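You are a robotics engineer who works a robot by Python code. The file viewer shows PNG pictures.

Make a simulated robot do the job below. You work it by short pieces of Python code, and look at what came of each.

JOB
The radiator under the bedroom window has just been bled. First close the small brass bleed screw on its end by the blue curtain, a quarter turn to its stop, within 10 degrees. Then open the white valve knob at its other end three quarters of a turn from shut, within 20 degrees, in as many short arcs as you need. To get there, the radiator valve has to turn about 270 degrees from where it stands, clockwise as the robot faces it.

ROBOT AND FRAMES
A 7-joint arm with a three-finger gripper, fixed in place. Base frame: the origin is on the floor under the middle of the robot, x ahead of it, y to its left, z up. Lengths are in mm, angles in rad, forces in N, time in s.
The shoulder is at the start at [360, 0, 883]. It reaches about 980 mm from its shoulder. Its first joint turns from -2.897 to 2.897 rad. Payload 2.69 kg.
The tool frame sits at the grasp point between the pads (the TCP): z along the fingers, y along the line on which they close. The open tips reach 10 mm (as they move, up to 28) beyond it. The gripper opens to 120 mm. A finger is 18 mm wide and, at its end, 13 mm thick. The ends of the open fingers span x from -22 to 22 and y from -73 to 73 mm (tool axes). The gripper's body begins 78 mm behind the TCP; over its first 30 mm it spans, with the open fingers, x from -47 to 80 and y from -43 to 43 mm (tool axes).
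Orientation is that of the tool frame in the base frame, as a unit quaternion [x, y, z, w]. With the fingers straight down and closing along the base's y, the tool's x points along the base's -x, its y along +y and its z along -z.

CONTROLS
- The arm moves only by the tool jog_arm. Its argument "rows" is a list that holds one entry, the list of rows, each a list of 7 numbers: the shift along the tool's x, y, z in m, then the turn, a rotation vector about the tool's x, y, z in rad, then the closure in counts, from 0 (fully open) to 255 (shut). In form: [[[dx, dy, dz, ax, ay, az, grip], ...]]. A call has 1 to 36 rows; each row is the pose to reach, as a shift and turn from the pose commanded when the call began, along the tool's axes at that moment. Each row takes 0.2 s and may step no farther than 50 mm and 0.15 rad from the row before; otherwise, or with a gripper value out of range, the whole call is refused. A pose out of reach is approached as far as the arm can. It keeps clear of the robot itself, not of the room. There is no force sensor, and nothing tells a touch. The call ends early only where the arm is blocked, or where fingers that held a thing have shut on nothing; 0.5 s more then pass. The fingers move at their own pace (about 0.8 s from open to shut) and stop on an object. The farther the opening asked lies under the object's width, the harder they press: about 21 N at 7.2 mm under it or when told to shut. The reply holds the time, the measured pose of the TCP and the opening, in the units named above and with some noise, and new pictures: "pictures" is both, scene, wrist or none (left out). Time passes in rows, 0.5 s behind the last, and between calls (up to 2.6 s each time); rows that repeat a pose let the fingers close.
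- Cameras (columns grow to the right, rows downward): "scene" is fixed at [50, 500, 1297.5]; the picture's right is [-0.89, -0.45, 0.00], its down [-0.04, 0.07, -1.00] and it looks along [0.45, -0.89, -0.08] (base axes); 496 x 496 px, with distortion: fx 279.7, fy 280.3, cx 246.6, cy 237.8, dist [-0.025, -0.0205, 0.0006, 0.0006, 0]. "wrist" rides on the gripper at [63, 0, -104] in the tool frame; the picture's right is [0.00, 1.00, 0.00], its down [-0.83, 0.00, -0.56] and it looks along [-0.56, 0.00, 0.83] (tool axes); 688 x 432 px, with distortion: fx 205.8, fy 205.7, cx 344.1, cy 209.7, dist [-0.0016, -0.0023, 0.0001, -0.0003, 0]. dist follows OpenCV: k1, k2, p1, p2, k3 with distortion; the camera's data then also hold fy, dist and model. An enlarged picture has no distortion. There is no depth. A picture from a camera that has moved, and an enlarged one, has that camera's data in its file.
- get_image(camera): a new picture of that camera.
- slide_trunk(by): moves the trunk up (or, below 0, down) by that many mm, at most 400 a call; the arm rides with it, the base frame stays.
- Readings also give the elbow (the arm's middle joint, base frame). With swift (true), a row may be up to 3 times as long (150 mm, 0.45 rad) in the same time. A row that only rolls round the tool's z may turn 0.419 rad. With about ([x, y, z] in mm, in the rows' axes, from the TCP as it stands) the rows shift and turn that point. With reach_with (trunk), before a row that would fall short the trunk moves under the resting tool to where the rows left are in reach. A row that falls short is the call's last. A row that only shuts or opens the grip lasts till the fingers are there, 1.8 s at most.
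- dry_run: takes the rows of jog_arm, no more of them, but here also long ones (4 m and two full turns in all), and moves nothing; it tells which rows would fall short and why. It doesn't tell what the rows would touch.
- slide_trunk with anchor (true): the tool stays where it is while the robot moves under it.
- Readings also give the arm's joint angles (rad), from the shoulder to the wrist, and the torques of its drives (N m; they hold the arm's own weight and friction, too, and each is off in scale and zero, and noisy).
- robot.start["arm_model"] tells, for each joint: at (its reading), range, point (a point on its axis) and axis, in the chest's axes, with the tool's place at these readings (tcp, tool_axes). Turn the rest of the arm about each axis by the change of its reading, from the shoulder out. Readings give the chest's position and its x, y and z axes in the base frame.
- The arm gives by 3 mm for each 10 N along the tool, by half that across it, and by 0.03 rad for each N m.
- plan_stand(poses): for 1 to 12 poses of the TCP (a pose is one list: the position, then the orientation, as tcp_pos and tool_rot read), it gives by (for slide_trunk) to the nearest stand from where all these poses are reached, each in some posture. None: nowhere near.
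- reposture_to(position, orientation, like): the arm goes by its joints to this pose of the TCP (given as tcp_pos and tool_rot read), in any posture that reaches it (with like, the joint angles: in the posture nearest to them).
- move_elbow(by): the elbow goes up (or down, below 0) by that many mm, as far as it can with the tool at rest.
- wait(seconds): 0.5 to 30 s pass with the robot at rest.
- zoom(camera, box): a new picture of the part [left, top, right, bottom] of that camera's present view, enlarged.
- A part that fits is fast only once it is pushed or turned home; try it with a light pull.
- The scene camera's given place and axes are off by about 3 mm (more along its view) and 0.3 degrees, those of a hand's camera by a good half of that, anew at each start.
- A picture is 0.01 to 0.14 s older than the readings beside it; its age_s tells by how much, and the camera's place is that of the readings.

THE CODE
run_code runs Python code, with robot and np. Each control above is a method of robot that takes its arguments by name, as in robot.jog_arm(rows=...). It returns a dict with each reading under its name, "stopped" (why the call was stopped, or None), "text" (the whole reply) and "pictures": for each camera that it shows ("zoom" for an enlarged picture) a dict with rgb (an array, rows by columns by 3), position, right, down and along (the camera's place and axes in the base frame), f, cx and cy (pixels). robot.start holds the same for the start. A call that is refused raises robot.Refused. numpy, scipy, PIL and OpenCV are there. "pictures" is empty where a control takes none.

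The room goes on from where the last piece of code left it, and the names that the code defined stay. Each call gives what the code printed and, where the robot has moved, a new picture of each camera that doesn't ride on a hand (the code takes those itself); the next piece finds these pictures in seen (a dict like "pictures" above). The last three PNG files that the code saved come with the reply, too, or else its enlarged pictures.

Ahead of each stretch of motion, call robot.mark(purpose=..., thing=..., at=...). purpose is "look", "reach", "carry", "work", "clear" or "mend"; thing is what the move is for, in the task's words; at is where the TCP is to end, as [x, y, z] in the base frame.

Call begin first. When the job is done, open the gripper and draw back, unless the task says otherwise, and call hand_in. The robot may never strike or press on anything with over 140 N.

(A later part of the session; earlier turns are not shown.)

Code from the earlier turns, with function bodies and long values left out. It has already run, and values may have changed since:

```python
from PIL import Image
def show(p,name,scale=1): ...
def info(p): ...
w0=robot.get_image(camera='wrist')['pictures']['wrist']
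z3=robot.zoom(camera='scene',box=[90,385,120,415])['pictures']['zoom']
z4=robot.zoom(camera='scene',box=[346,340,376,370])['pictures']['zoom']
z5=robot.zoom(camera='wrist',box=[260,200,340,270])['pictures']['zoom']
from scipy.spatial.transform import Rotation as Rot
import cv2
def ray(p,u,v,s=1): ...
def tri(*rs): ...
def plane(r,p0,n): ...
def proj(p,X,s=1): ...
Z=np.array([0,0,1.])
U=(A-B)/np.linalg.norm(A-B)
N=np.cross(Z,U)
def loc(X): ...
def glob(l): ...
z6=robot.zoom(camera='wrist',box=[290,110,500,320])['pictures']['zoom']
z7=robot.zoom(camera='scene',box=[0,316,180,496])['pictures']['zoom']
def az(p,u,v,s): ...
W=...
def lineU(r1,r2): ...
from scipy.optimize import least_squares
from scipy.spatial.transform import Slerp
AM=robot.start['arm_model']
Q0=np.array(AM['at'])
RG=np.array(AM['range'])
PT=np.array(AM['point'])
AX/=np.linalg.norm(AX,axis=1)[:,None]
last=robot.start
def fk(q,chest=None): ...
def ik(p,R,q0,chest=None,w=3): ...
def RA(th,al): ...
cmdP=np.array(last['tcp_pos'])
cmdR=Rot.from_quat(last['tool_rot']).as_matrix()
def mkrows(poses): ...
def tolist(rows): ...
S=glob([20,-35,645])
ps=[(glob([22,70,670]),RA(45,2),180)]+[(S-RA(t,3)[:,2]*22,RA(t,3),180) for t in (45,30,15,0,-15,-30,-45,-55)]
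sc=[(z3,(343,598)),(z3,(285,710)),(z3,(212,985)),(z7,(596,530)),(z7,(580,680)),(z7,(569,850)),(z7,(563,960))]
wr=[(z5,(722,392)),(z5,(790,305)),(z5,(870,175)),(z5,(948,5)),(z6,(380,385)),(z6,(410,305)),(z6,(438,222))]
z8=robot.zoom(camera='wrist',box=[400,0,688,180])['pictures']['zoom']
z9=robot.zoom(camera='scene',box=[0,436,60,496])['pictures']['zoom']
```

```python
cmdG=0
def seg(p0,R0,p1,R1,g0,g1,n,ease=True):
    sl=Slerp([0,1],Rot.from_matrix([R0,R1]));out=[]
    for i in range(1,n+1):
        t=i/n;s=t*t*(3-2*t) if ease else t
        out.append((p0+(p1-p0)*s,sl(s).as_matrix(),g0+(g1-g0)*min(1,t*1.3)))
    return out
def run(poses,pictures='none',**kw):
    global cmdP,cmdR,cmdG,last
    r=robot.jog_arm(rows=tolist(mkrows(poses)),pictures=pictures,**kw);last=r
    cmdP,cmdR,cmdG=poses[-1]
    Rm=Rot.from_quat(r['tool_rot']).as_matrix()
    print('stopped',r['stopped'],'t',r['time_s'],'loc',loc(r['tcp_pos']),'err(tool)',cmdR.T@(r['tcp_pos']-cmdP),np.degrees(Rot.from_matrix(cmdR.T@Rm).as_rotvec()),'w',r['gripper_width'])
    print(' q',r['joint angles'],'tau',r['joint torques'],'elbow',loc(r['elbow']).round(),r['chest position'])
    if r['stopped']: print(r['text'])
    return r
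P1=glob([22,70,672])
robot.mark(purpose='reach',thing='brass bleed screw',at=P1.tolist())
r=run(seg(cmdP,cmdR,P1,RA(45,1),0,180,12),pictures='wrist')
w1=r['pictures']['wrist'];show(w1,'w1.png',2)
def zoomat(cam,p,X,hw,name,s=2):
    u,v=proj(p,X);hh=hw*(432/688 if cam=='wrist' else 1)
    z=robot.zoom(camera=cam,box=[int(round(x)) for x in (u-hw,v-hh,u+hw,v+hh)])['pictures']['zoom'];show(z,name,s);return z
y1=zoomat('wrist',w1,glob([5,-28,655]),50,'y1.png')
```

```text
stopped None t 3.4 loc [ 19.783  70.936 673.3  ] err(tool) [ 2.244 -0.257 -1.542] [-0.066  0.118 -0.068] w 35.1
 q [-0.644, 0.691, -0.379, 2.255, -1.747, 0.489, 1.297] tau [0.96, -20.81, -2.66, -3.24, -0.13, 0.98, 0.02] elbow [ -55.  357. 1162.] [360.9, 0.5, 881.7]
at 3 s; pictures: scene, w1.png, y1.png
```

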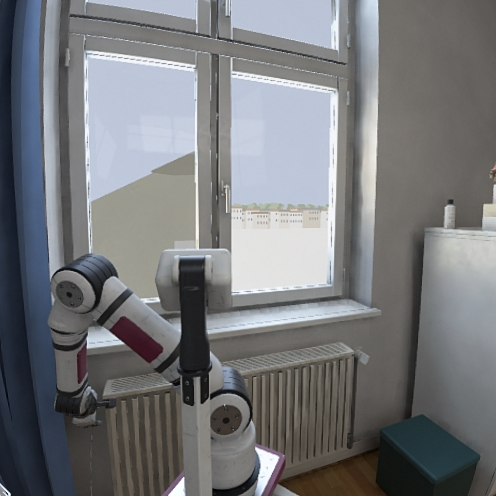

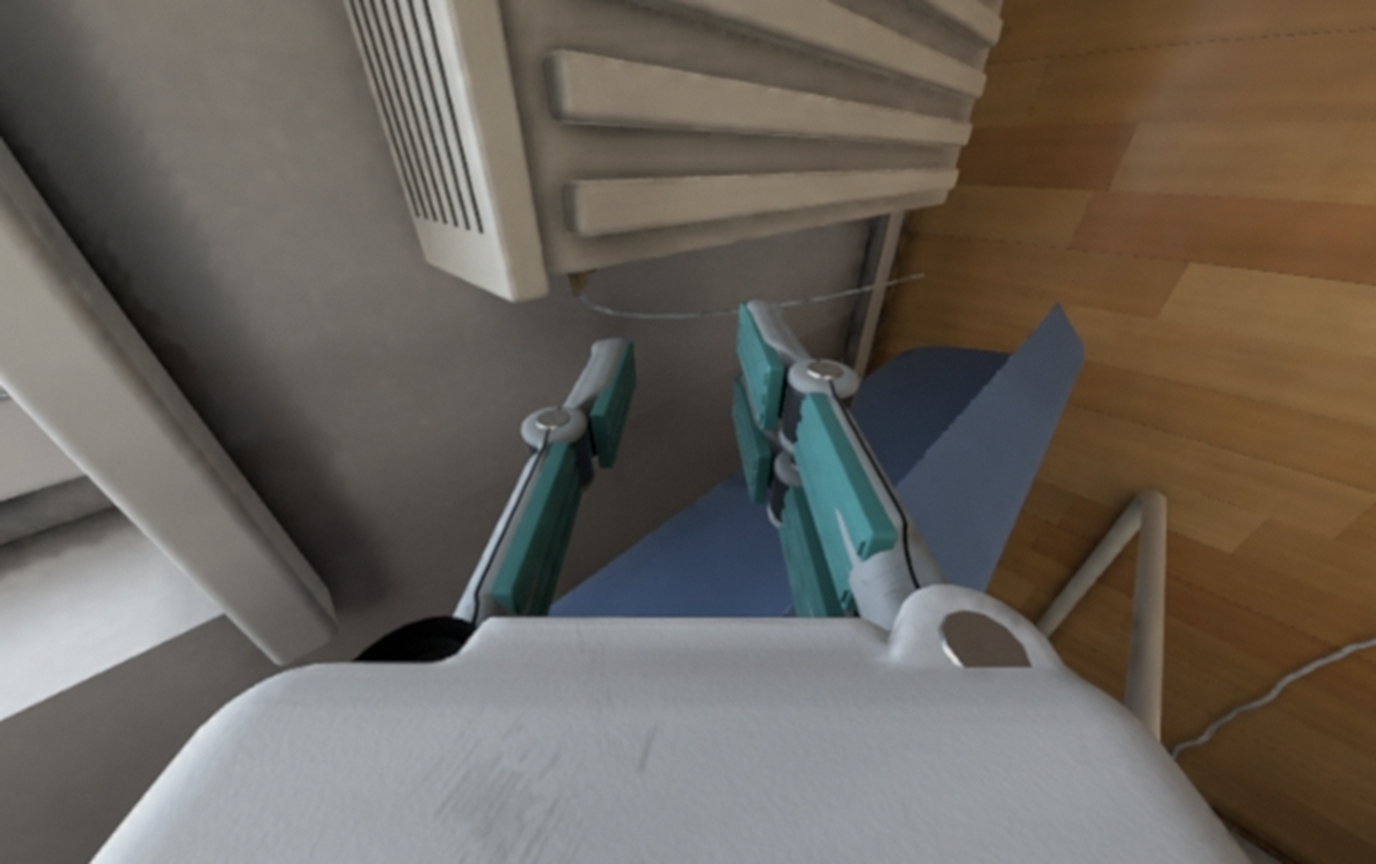

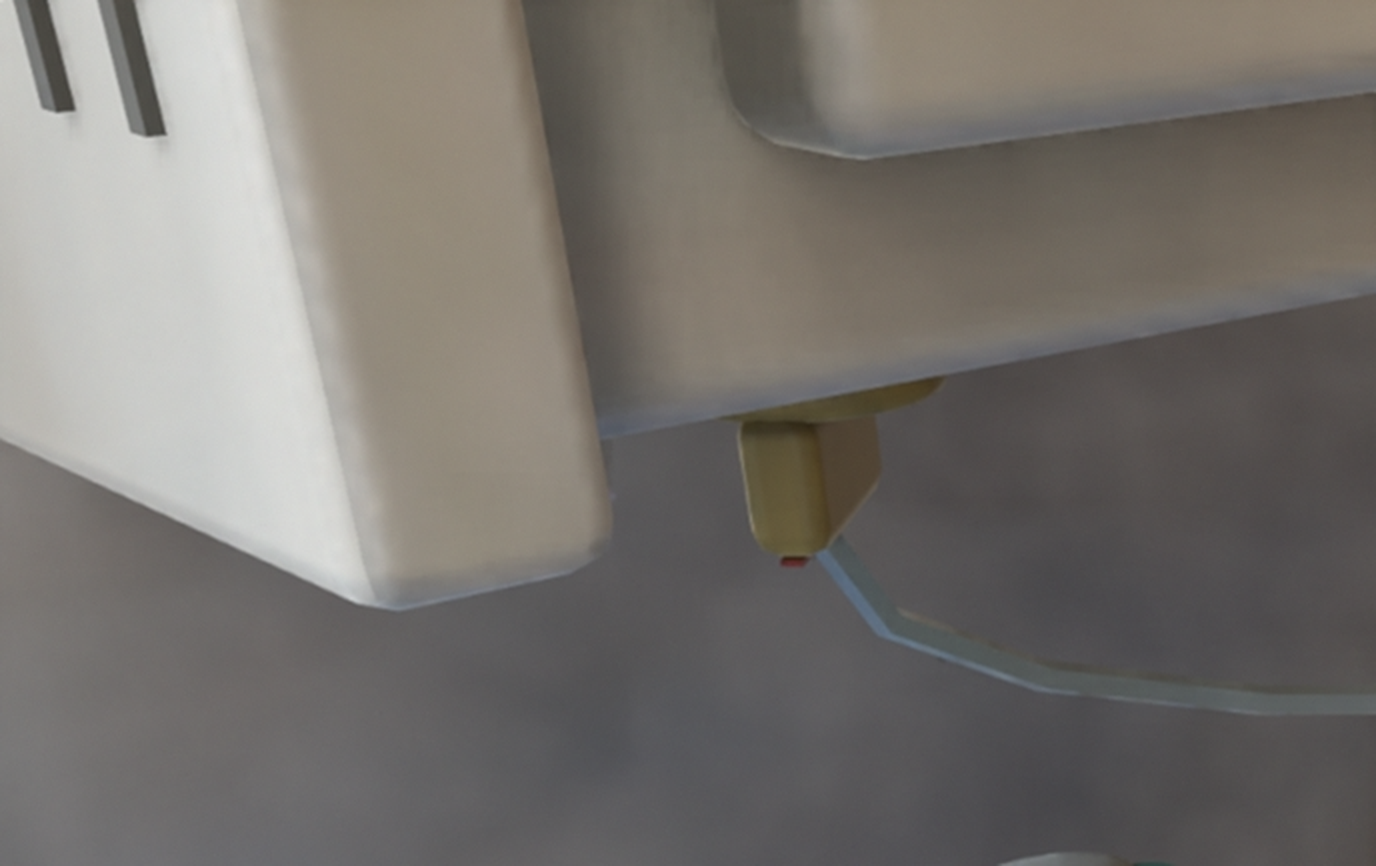

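```python
y2=zoomat('wrist',w1,glob([5,-28,652]),22,'y2.png');print(info(y2),info(y1))
y3=robot.zoom(camera='wrist',box=[190,85,300,160])['pictures']['zoom'];show(y3,'y3.png',2)
y4=robot.zoom(camera='wrist',box=[250,135,450,270])['pictures']['zoom'];show(y4,'y4.png',2)
r1=last
print('cam',loc(w1['position']))
for nm,rs in {'corner top':[ray(z5,672,415,2),ray(y1,365,600,2)],'corner bot':[ray(z5,688,355,2),ray(y1,600,560,2)],'groove1':[ray(z5,505,378,2),ray(y1,135,133,2)],'bend':[ray(z5,722,392,2),ray(y1,890,622,2)],'bend2':[ray(z5,790,305,2),ray(y1,1042,675,2)],'curt1':[ray(z6,548,128,2),ray(w1,1059,303,2)],'curt2':[ray(z6,612,130,2),ray(w1,1084,350,2)],'stream end':[ray(z6,438,222,2),ray(w1,923,275,2)]}.items():
    x,e=tri(*rs);print(nm,loc(x),e)
```

```text
{'position': array([747.7,  10.5, 748. ]), 'right': array([-0.503,  0.498, -0.706]), 'down': array([0.325, 0.866, 0.379]), 'along': array([ 0.801, -0.039, -0.598]), 'f': 3006.5, 'cx': 1236.4, 'cy': 1265.1, 'age_s': 0.031} {'position': array([747.7,  10.5, 748. ]), 'right': array([-0.503,  0.498, -0.706]), 'down': array([0.325, 0.866, 0.379]), 'along': array([ 0.801, -0.039, -0.598]), 'f': 1411.9, 'cx': 784.2, 'cy': 705.9, 'age_s': 0.031}
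cam [-41.058 144.926 748.   ]
corner top [  3.158  -3.368 688.047] [0.39, 0.39]
corner bot [  3.214  -2.974 674.813] [0.77, 0.77]
groove1 [-18.582 -13.627 689.986] [0.58, 0.58]
bend [ 23.262 -31.989 639.625] [1.76, 1.76]
bend2 [ 18.535  -5.844 644.723] [0.53, 0.53]
curt1 [ 87.503 118.629 168.874] [1.39, 1.39]
curt2 [142.03  157.079 127.969] [2.51, 2.51]
stream end [ 87.083 -27.975 143.461] [0.29, 0.29]
at 3 s; pictures: y2.png, y3.png, y4.png
```

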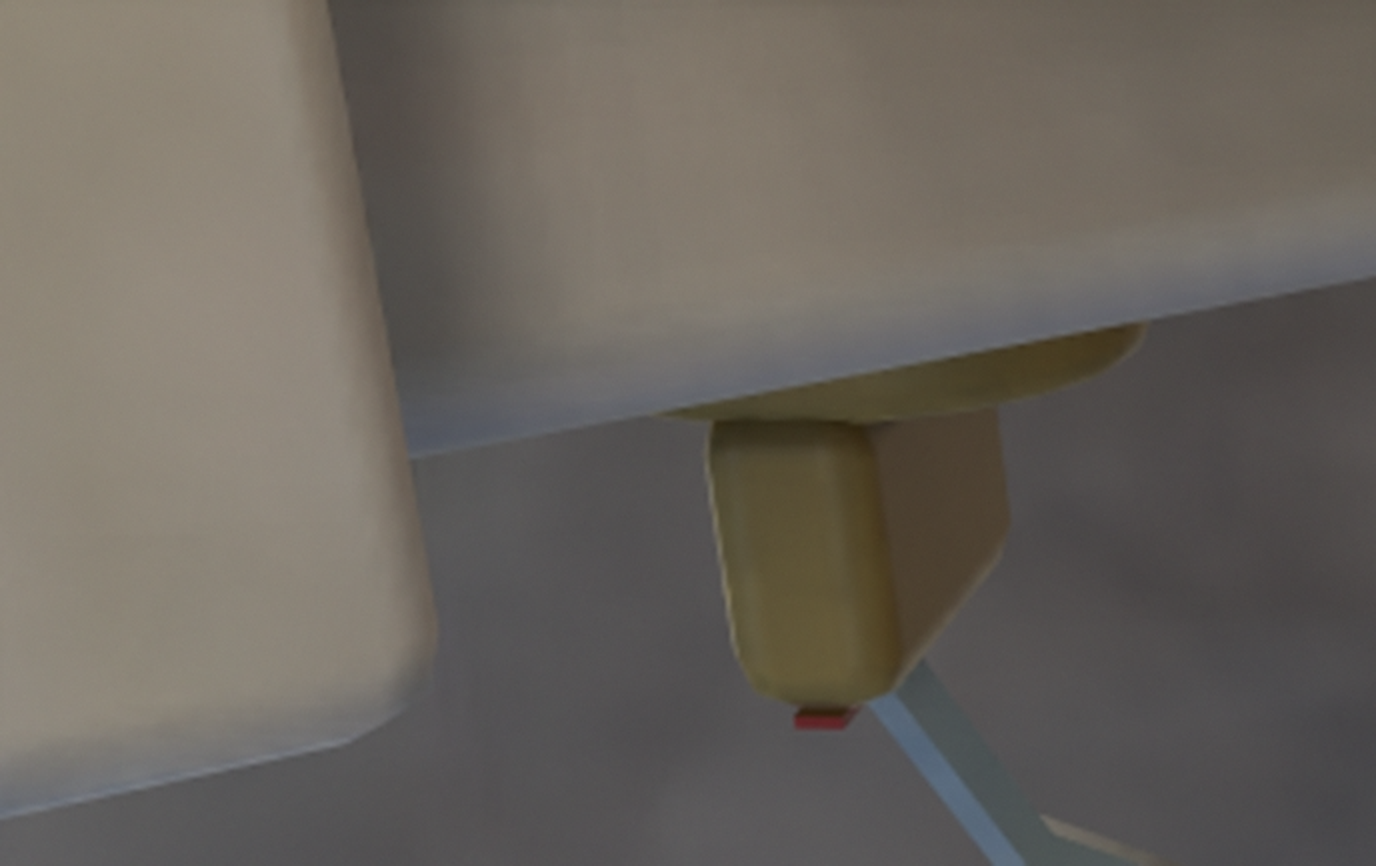

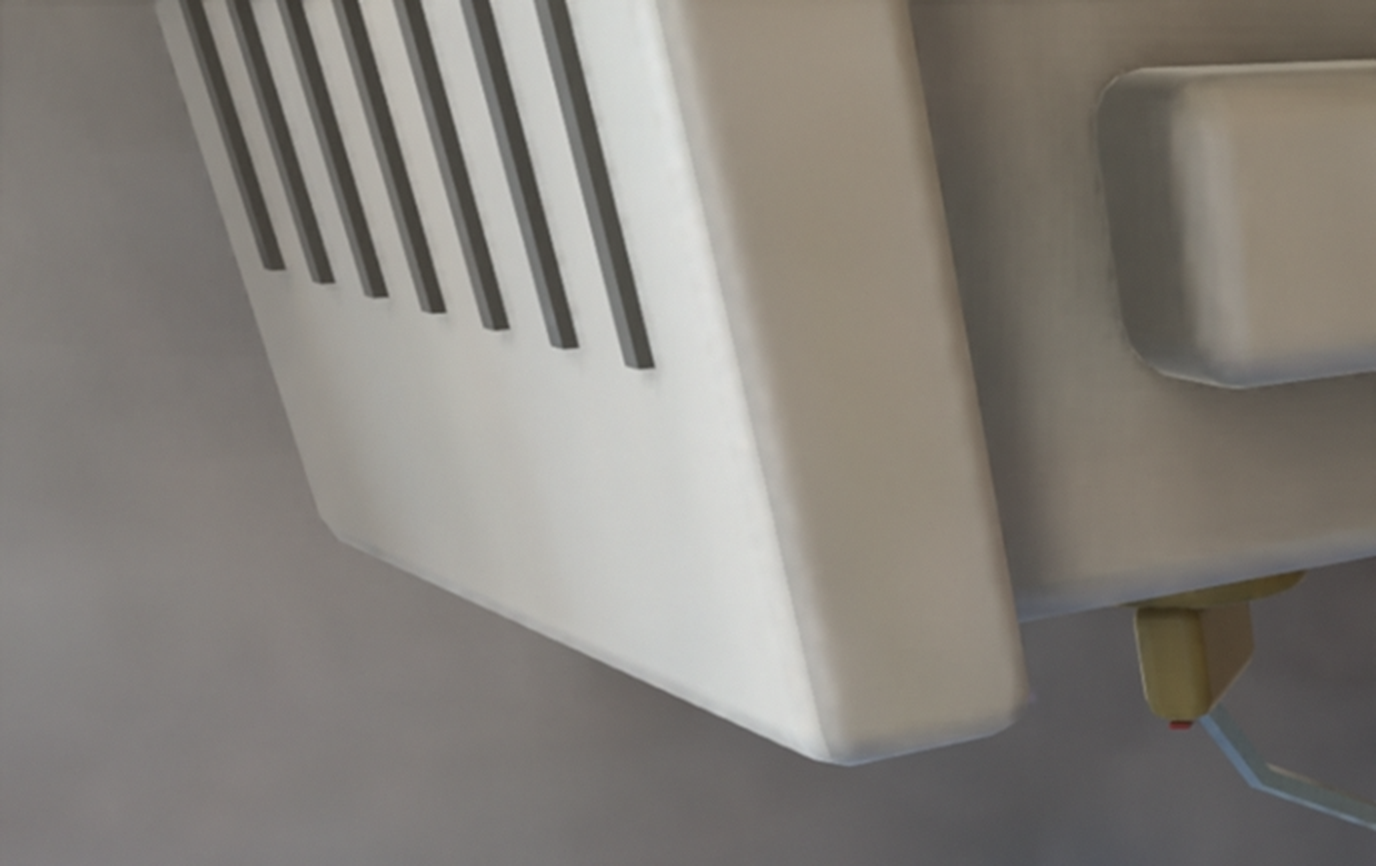

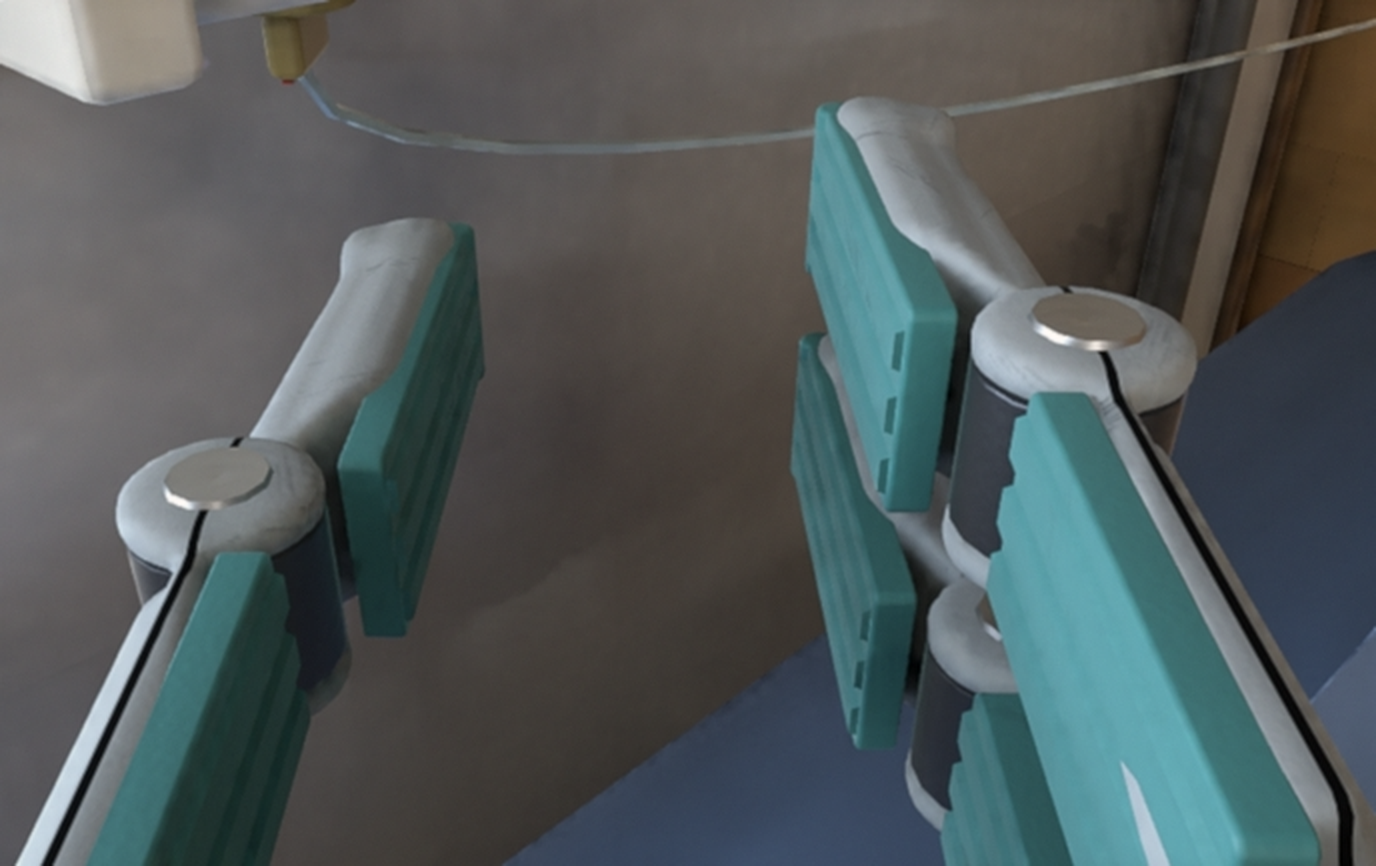

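```python
def toolframe(r): return np.array(r['tcp_pos']),Rot.from_quat(r['tool_rot']).as_matrix()
p,R=toolframe(r1)
print(R.T@(y4['position']-p),R.T@y4['right'],R.T@y4['along'])
for nm,uv,yy in [('th+',(473,228),-1),('th-',(485,375),-1),('th rear',(385,475),-1),('th rear-',(406,632),-1),('n+',(817,107),1),('n-',(806,268),1),('f+',(799,338),1),('f-',(791,472),1),('n rear',(910,320),1),('n rear-',(887,510),1),('f rear',(876,600),1),('f rear-',(858,746),1)]:
    X=plane(ray(y4,*uv,2),p+R[:,1]*17.55*yy,R[:,1]);print(nm,R.T@(X-p))
def corr(p,c):
    q=dict(p);B=np.c_[p['right'],p['down'],p['along']]
    q['position']=p['position']+B@c[:3];B2=B@Rot.from_rotvec(np.radians(c[3:])).as_matrix()
    q['right'],q['down'],q['along']=B2.T;return q
gy=[(637,367),(562,347),(494,329),(431,312),(373,297),(321,282),(272,269)]
g5=[(503,381),(456,425),(409,467),(364,509),(320,549),(276,588),(234,627)]
g3=[(630,296),(643,246),(655,200),(667,152),(679,107),(692,62),(703,18)]
def rerr(p,uv,X,s=2):
    o,d=ray(p,*uv,s);v=X-o;v=v/np.linalg.norm(v);e=v-d
    return np.array([e@p['right'],e@p['down']])*1000
def f(x):
    cw,cs=x[:6],x[6:12];g0=x[12:15];sp,yaw=x[15:17];zt=x[17];se=x[18:21];hw=x[21]
    e0,e1=x[22:28],x[28:34]
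    res=[cw/[1.7,1.7,2.5,.17,.17,.17],cs/[3,3,5,.3,.3,.3],e0/[.7,.7,.7,.08,.08,.08],e1/[.2,.2,.2,.05,.05,.05]]
    for i in range(7):
        X=glob(g0+i*sp*np.array([np.sin(yaw),-np.cos(yaw),0]))
        res+=[rerr(corr(y3,cw+e1),gy[i],X)/1,rerr(corr(z5,cw+e0),g5[i],X)/1,rerr(corr(z3,cs),g3[i],X)/.4]
    res+=[rerr(corr(z6,cw+e0),(438,222),glob(se))/2,rerr(corr(w1,cw+e1),(923,275),glob(se))/3]
    for uv,xx,yy in [((473,228),hw,-1),((485,375),-hw,-1),((817,107),13+hw,1),((806,268),13-hw,1),((799,338),-13+hw,1),((791,472),-13-hw,1)]:
        res.append(rerr(corr(y4,cw),uv,p+R@[xx,yy*17.55,zt])/4)
    return np.concatenate(res)
x0=np.r_[np.zeros(12),-18,-13,690,11,0,27,87,-28,143,9,np.zeros(12)]
s=least_squares(f,x0);print(s.x,s.cost);print(np.sqrt(np.diag(np.linalg.inv(s.jac.T@s.jac))));print(s.fun[-16:])
cw,cs=s.x[:6],s.x[6:12];e0,e1=s.x[22:28],s.x[28:34]
```

```text
[  62.881   -0.308 -103.933] [0.005 1.    0.   ] [-0.557  0.003  0.83 ]
th+ [ 10.861 -17.55   17.969]
th- [ -6.186 -17.55   18.784]
th rear [ 14.589 -17.55  -31.59 ]
th rear- [  0.856 -17.55  -31.331]
n+ [17.919 17.55  33.952]
n- [-0.061 17.55  32.767]
f+ [-9.672 17.55  34.191]
f- [-27.145  17.55   32.017]
n rear [ 22.018  17.55  -23.443]
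n rear- [  6.541  17.55  -23.902]
f rear [ -1.858  17.55  -24.114]
f rear- [-17.32   17.55  -24.444]
[  0.986  -0.41   -0.952   0.035  -0.002   0.031  -0.329   0.24   -0.916  -0.046  -0.144   0.014 -18.685 -14.194 688.737  11.653   0.007  24.811
  82.592 -21.624 160.21    8.764  -0.061  -0.013  -0.001   0.001  -0.005  -0.002   0.      0.003  -0.001   0.001  -0.001   0.002] 0.9622603542131566
[  0.421   1.124   1.611   0.138   0.135   0.154   2.722   2.769   4.392   0.178   0.176   0.249   0.942   1.696   1.064   0.123   0.004   2.096
  23.09   30.688 102.436   0.285   0.627   0.619   0.694   0.075   0.072   0.078   0.199   0.197   0.2     0.049   0.049   0.049]
[-0.036  0.008  0.028  0.028  0.081 -0.133 -0.118 -0.201  0.218 -0.146 -0.039  0.108  0.253  0.249 -0.155 -0.003]
at 3 s; pictures: none, as the robot has not moved
```

```python
Y1,Y2,Y3,Y4=[corr(p_,cw) for p_ in (y1,y2,y3,y4)];Z5=corr(z5,cw+e0);Z3=corr(z3,cs);Z4=corr(z4,cs)
for nm,rs in {'bend':[ray(Z5,719,394,2),ray(Y1,890,622,2),ray(Z3,343,598,2)],'bend sc':[ray(Y1,890,622,2),ray(Z3,343,598,2)],'bend2 sc':[ray(Y1,1042,675,2),ray(Z3,290,700,2)],'bend2':[ray(Y1,1042,675,2),ray(Z5,719,394,2)],'red':[ray(Y2,822,720,2),ray(Z3,396,543,2)],'far corner':[ray(Y2,1008,550,2),ray(Z3,422,588,2)],'corner top':[ray(Z5,672,415,2),ray(Y1,375,607,2),ray(Z3,445,385,2)],'corner bot':[ray(Z5,690,350,2),ray(Y1,612,562,2),ray(Z3,448,474,2)]}.items():
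    x,e=tri(*rs);print(nm,loc(x),e)
sc=[(Z3,(396,555)),(Z3,(343,598)),(Z3,(285,710)),(Z3,(212,985))]
wr=[(Z5,(672,422)),(Z5,(719,394)),(Z5,(790,305)),(Z5,(870,175))]
w2=[(Y1,(830,545)),(Y1,(890,622)),(Y1,(1042,675)),(Y1,(1270,703)),(Y4,(800,135))]
for nn in (-22,-26,-30):
    print(nn)
    for L in (sc,wr,w2): print(np.array([loc(plane(ray(p,*u,2),glob([0,nn,0]),N))[[0,2]] for p,u in L]).round(1).tolist())
# body's front corner edge (vertical)
for nm,p_,uv in [('y',Y1,(700,421)),('y',Y1,(1370,292)),('z5',Z5,(648,310)),('z5',Z5,(742,5)),('s',Z3,(494,500)),('s',Z3,(514,980))]:
    print(nm,[loc(plane(ray(p_,*uv,2),glob([0,nn,0]),N)).round(1) for nn in (-6,-10,-14)])
Image.fromarray(z3['rgb'][225:325,170:270]).resize((1000,1000),Image.BICUBIC).save('c.png')
Image.fromarray(z5['rgb'][140:240,310:410]).resize((1000,1000),Image.BICUBIC).save('c2.png')
```

```text
bend [ 23.304 -32.344 638.949] [1.91, 2.45, 0.77]
bend sc [ 28.249 -53.377 625.66 ] [0.37, 0.37]
bend2 sc [ 35.44  -52.021 612.345] [0.33, 0.33]
bend2 [ 36.577 -53.962 610.646] [0.34, 0.34]
red [ 19.279 -45.371 637.991] [0.2, 0.2]
far corner [ 18.814 -58.587 621.598] [0.29, 0.29]
corner top [  3.322  -3.234 687.014] [0.17, 0.06, 0.22]
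corner bot [  2.886  -1.511 674.391] [0.7, 0.33, 0.7]
-22
[[14.5, 651.3], [21.5, 646.4], [29.6, 631.2], [40.6, 591.9]]
[[13.0, 664.8], [19.8, 652.1], [28.9, 620.0], [39.6, 569.3]]
[[11.4, 648.3], [17.3, 644.5], [23.7, 632.5], [30.7, 611.6], [45.9, 534.4]]
-26
[[15.3, 648.8], [22.4, 643.8], [30.5, 628.6], [41.5, 589.1]]
[[15.1, 659.8], [22.0, 646.9], [31.2, 614.3], [42.0, 562.8]]
[[12.6, 646.0], [18.7, 642.0], [25.3, 629.8], [32.4, 608.4], [48.0, 529.3]]
-30
[[16.1, 646.2], [23.2, 641.2], [31.3, 625.9], [42.4, 586.3]]
[[17.1, 654.8], [24.1, 641.7], [33.5, 608.6], [44.5, 556.2]]
[[13.9, 643.6], [20.1, 639.6], [26.9, 627.0], [34.2, 605.1], [50.1, 524.2]]
y [array([ -2.1,  -6. , 665.1]), array([ -1.1, -10. , 662.9]), array([ -0.1, -14. , 660.7])]
y [array([ -2.2,  -6. , 614. ]), array([ -1.2, -10. , 610.5]), array([ -0.2, -14. , 607. ])]
z5 [array([ -4.1,  -6. , 666. ]), array([ -2.2, -10. , 660.7]), array([ -0.4, -14. , 655.4])]
z5 [array([ -4.2,  -6. , 575.8]), array([ -2.3, -10. , 569. ]), array([ -0.5, -14. , 562.1])]
s [array([ -1.5,  -6. , 667. ]), array([ -0.7, -10. , 664.5]), array([  0., -14., 662.])]
s [array([ -1.2,  -6. , 594.5]), array([ -0.4, -10. , 591.7]), array([  0.3, -14. , 588.9])]
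at 3 s; pictures: c.png, c2.png
```

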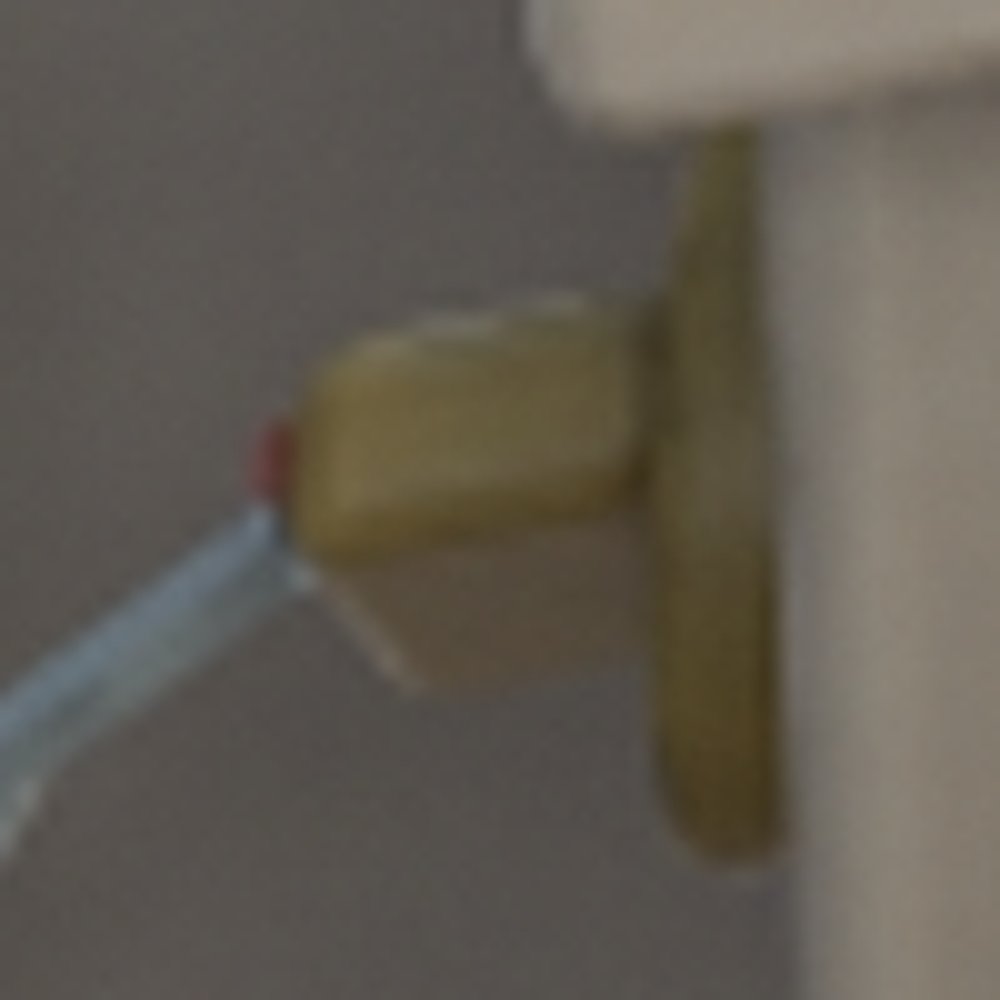

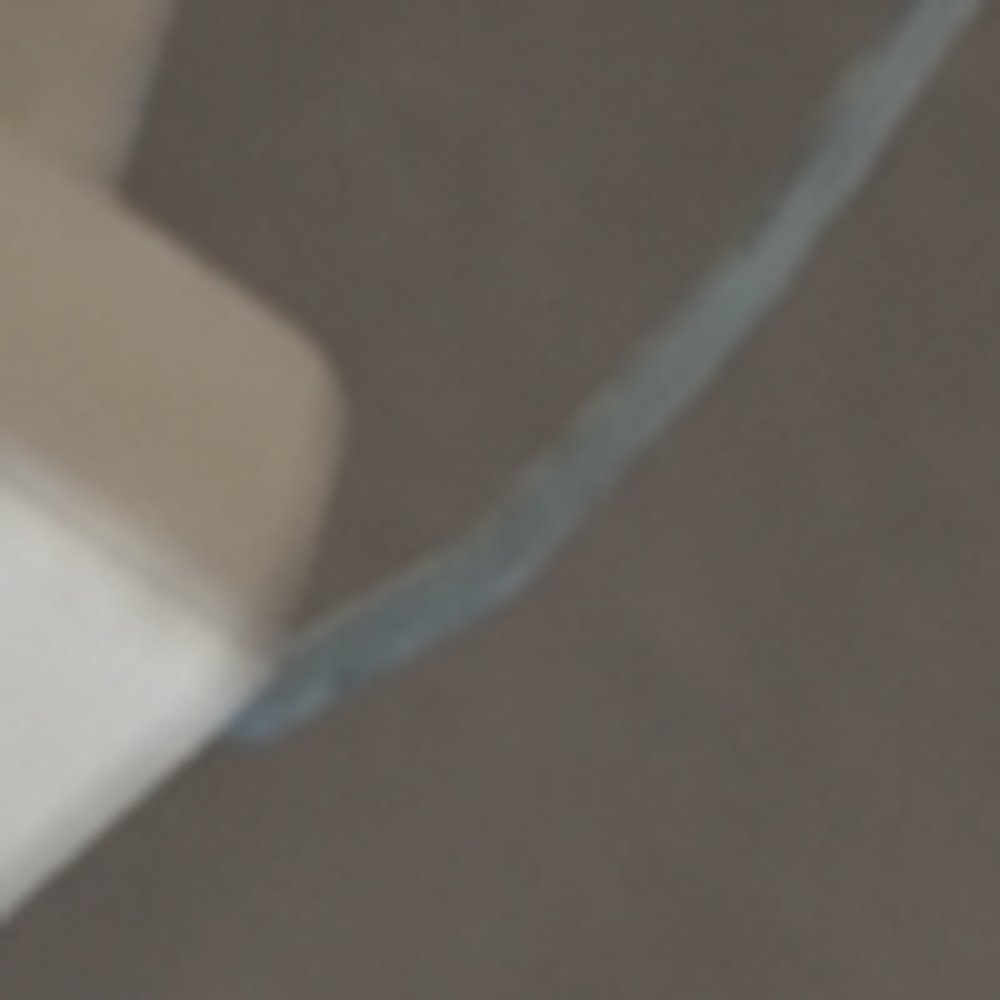

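```python
ims=[robot.zoom(camera='wrist',box=[262,128,298,151])['pictures']['zoom'] for i in range(6)]
m=np.mean([i['rgb'].astype(float) for i in ims],0);m=np.clip((m-50)*2.5,0,255).astype(np.uint8);Image.fromarray(m).resize((1376,880),Image.BICUBIC).save('c.png')
print('sill',lineU(ray(z7,460,190,2),ray(w1,150,440,2)),lineU(ray(z7,460,160,2),ray(w1,130,520,2)))
print('sill end',[loc(plane(ray(w1,283,665,2),glob([0,nn,0]),N)) for nn in(-50,-80)])
Bc=plane(ray(Z4,338,402,2),[0,0,687.5],Z);print('far corner',loc(Bc))
for nn in (20,40,60):
    a_=loc(plane(ray(Z4,693,531,2),glob([0,nn,0]),N));b_=loc(plane(ray(Z4,603,730,2),glob([0,nn,0]),N));d=b_-a_
    print(nn,(a_+b_)/2,np.linalg.norm(d),np.degrees(np.arctan2(-d[0],d[2])))
s1=seen['scene']
y5=zoomat('scene',s1,np.array(last['tcp_pos'])+[-40,40,60],40,'y5.png')
```

```text
sill (array([146.835, -84.344, 801.78 ]), array([ 48.888, -84.344, 801.78 ])) (array([148.162, -92.432, 823.133]), array([ 81.366, -92.432, 823.133]))
sill end [array([152.019, -50.   , 808.476]), array([181.735, -80.   , 817.783])]
far corner [-1019.556    -4.075   687.5  ]
20 [-1071.923    20.      646.119] 40.72113934489239 -151.87315808425984
40 [-1053.662    40.      659.622] 39.876792581988774 -151.8731580842596
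60 [-1035.401    60.      673.125] 39.032445819085254 -151.8731580842594
at 3 s; pictures: c.png, y5.png
```

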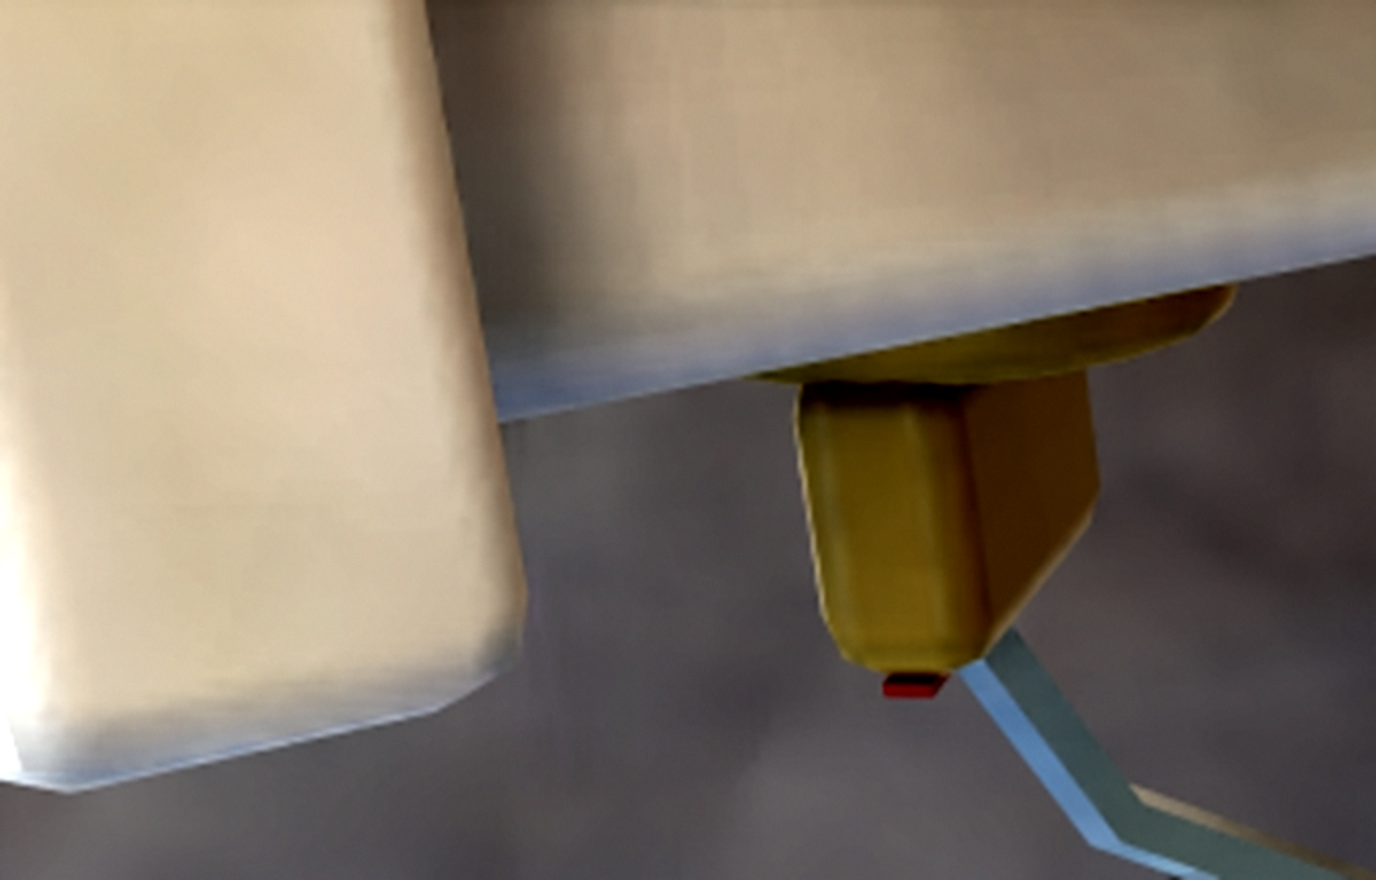

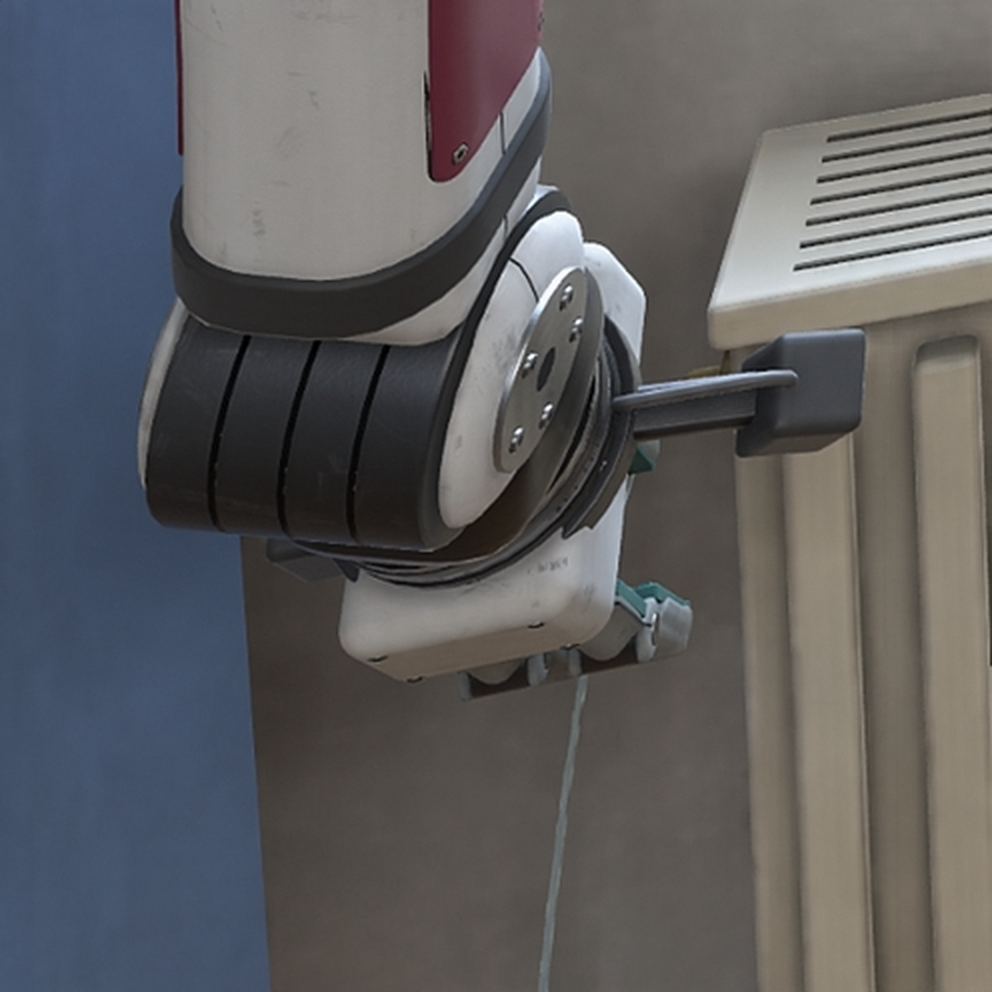

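```python
Y5=corr(y5,cs);p,R=toolframe(r1)
for nm,uv,ax,val in [('conn',(267,550),1,10),('body-',(340,640),1,43),('body+',(612,610),1,43),('cam',(866,335),1,-13),('cam2',(860,430),1,13)]:
    X=plane(ray(Y5,*uv,2),p+R[:,ax]*val,R[:,ax]);print(nm,R.T@(X-p))
for zt in(-100,-120,-140): print('conn',R.T@(plane(ray(Y5,267,550,2),p+R[:,2]*zt,R[:,2])-p))
Wp=p-235*R[:,2]
for uv in[(137,430),(602,370),(170,250),(552,100)]: print(loc(plane(ray(Y5,*uv,2),Wp,N))-loc(Wp))
print('curtain',[loc(plane(ray(Y5,245,560,2),glob([0,nn,0]),N)) for nn in(105,120)])
def overlay(pic,c,u0,u1,hw,ht,phi,rh,name,s=2,crop=None):
    im=cv2.resize(pic['rgb'],None,fx=s,fy=s,interpolation=cv2.INTER_CUBIC);ph=np.radians(phi)
    a=np.array([0,np.cos(ph),np.sin(ph)]);b=np.array([0,-np.sin(ph),np.cos(ph)])
    V={(i,j,k):proj(pic,glob(np.array([(u0,u1)[i],*c])+a*hw*(2*j-1)+b*ht*(2*k-1)),s) for i in(0,1) for j in(0,1) for k in(0,1)}
    for k1 in V:
        for k2 in V:
            if sum(abs(np.subtract(k1,k2)))==1: cv2.line(im,tuple(V[k1].round().astype(int).tolist()),tuple(V[k2].round().astype(int).tolist()),(0,255,0),1,cv2.LINE_AA)
    C=np.array([proj(pic,glob([u0,c[0]+rh*np.cos(t),c[1]+rh*np.sin(t)]),s) for t in np.linspace(0,6.3,60)]);cv2.polylines(im,[C.round().astype(np.int32)],True,(255,0,255),1,cv2.LINE_AA)
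    if crop: im=im[crop[1]*s:crop[3]*s,crop[0]*s:crop[2]*s]
    Image.fromarray(im).save(name)
overlay(Y2,(-53,630.6),8.7,19,10.5,2.75,45,10.5,'o1.png');overlay(Z3,(-53,630.6),8.7,19,10.5,2.75,45,10.5,'o2.png',8,(170,225,270,325))
def RS(th,al=2,ro=6):
    R=RA(th,al)@Rot.from_rotvec([0,0,np.radians(ro)]).as_matrix();return R
print('y.U',RS(0)[:,1]@U)
SC=np.array([-53,630.6])
def PS(th,u=23.5,back=0,al=2,ro=6,depth=18.5):
    R=RS(th,al,ro);return glob([u,*SC])-R[:,2]*(depth+back),R
pre=PS(-40,u=28,back=45,al=1)
ps=seg(cmdP,cmdR,*pre,180,175,16)+[(*PS(t),175) for t in range(-40,56,8)]
print(robot.dry_run(rows=tolist(mkrows(ps)))['text'])
```

```text
conn [ -50.56   10.   -109.54]
body- [ -15.873   43.    -166.221]
body+ [  34.127   43.    -133.605]
cam [  83.374  -13.    -106.582]
cam2 [  86.192   13.    -125.026]
conn [ -53.329    8.076 -100.   ]
conn [ -47.524   12.11  -120.   ]
conn [ -41.718   16.144 -140.   ]
[45.067  0.    -8.044]
[-45.842   0.    -14.179]
[36.794  0.    32.006]
[-38.553  -0.     52.244]
curtain [array([ 93.321, 105.   , 708.257]), array([ 88.468, 120.   , 718.303])]
y.U 0.1044647873520954
every row is in reach
at 3 s; pictures: scene, o1.png, o2.png
```

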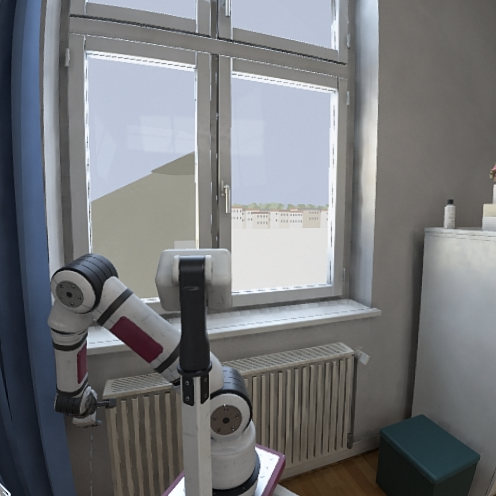

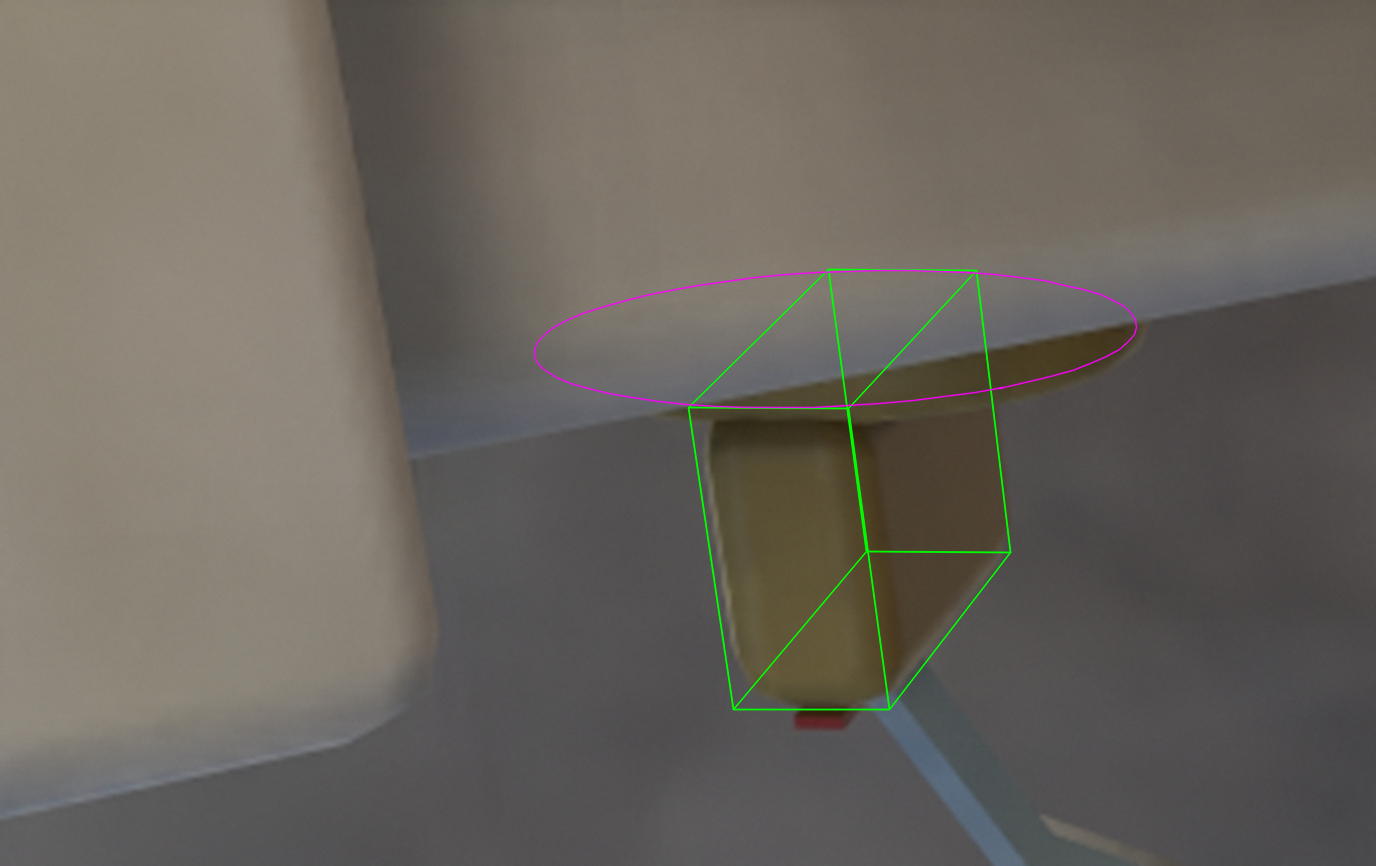

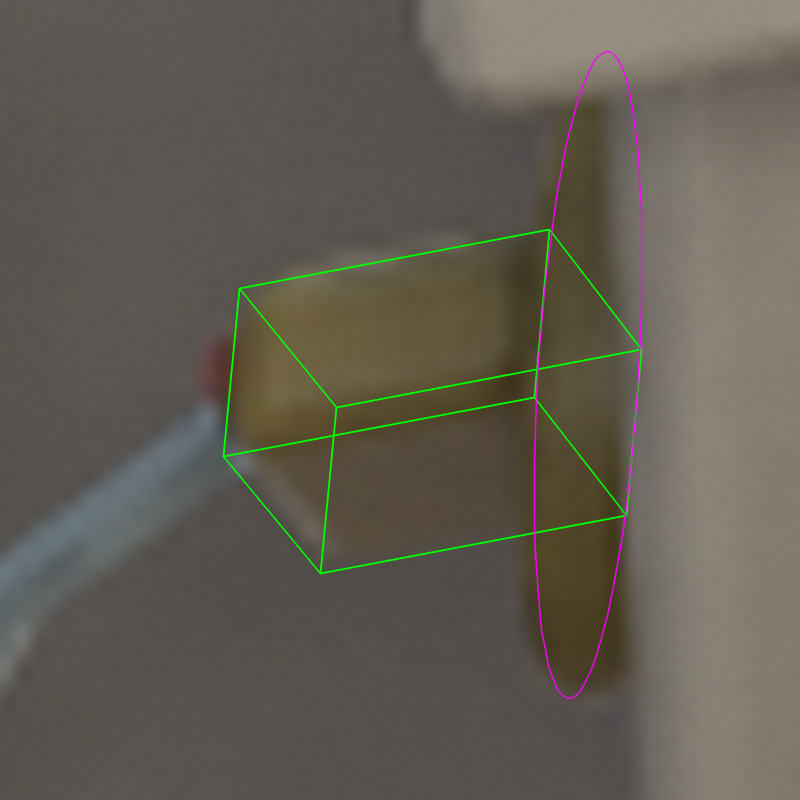

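```python
p0,R0=toolframe(robot.start);Z7=corr(z7,cs)
def toolray(pic,uv,r):
    p,R=toolframe(r);o,d=ray(pic,*uv,2);return R.T@(o-p),R.T@d
for a_,b_ in [((654,73),(535,625)),((626,62),(378,658)),((657,132),(570,647)),((628,122),(415,680))]:
    print(tri(toolray(Z7,a_,robot.start),toolray(Y5,b_,r1)))
Image.fromarray(z7['rgb'][0:170,270:420]).resize((900,1020),Image.BICUBIC).save('c.png')
```

```text
(array([  16.3  ,   41.35 , -127.649]), [0.4, 0.4])
(array([ -16.235,   39.421, -127.065]), [2.5, 2.5])
(array([ 16.704,  41.523, -91.123]), [0.43, 0.43])
(array([-17.225,  39.336, -88.624]), [2.47, 2.47])
at 3 s; pictures: c.png
```

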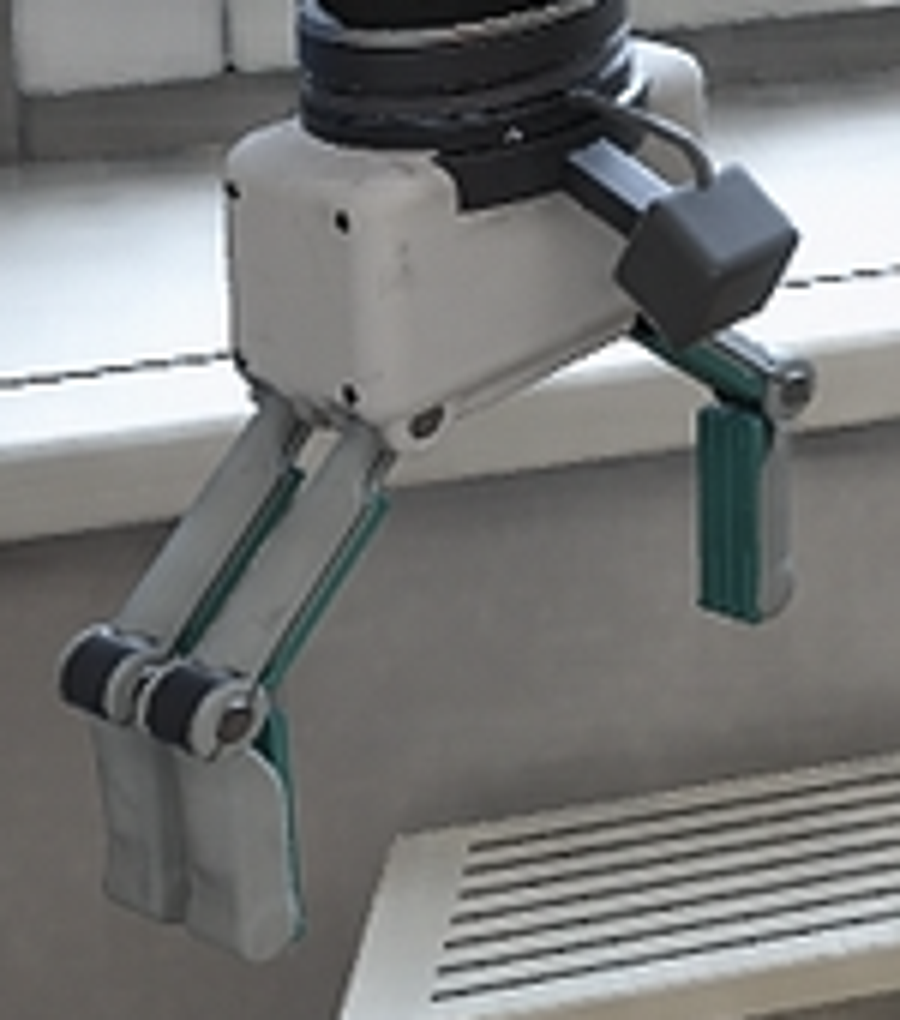

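```python
cmdP=np.array(last['tcp_pos'])
pre=PS(-40,u=28,back=45,al=1)
robot.mark(purpose='reach',thing='brass bleed screw',at=pre[0].tolist())
r2=run(seg(cmdP,cmdR,*pre,180,180,16),pictures='wrist')
w2=r2['pictures']['wrist'];show(w2,'w2.png',2)
v1=zoomat('wrist',w2,glob([14,*SC]),45,'v1.png');V1=corr(v1,cw)
overlay(V1,(-53,630.3),9,19,10,3,45,10,'o1.png')
```

```text
stopped None t 6.9 loc [ 32.34   -5.874 592.2  ] err(tool) [-3.352 -0.528  2.65 ] [-0.178  0.239 -0.119] w 35.1
 q [-0.693, 1.857, -0.572, 1.405, -1.454, 1.703, 1.801] tau [0.5, -24.33, -6.52, 0.96, 0.07, 1.13, 0.06] elbow [ 41. 357. 741.] [361.2, 1.4, 881.9]
at 7 s; pictures: scene, w2.png, v1.png, o1.png
```

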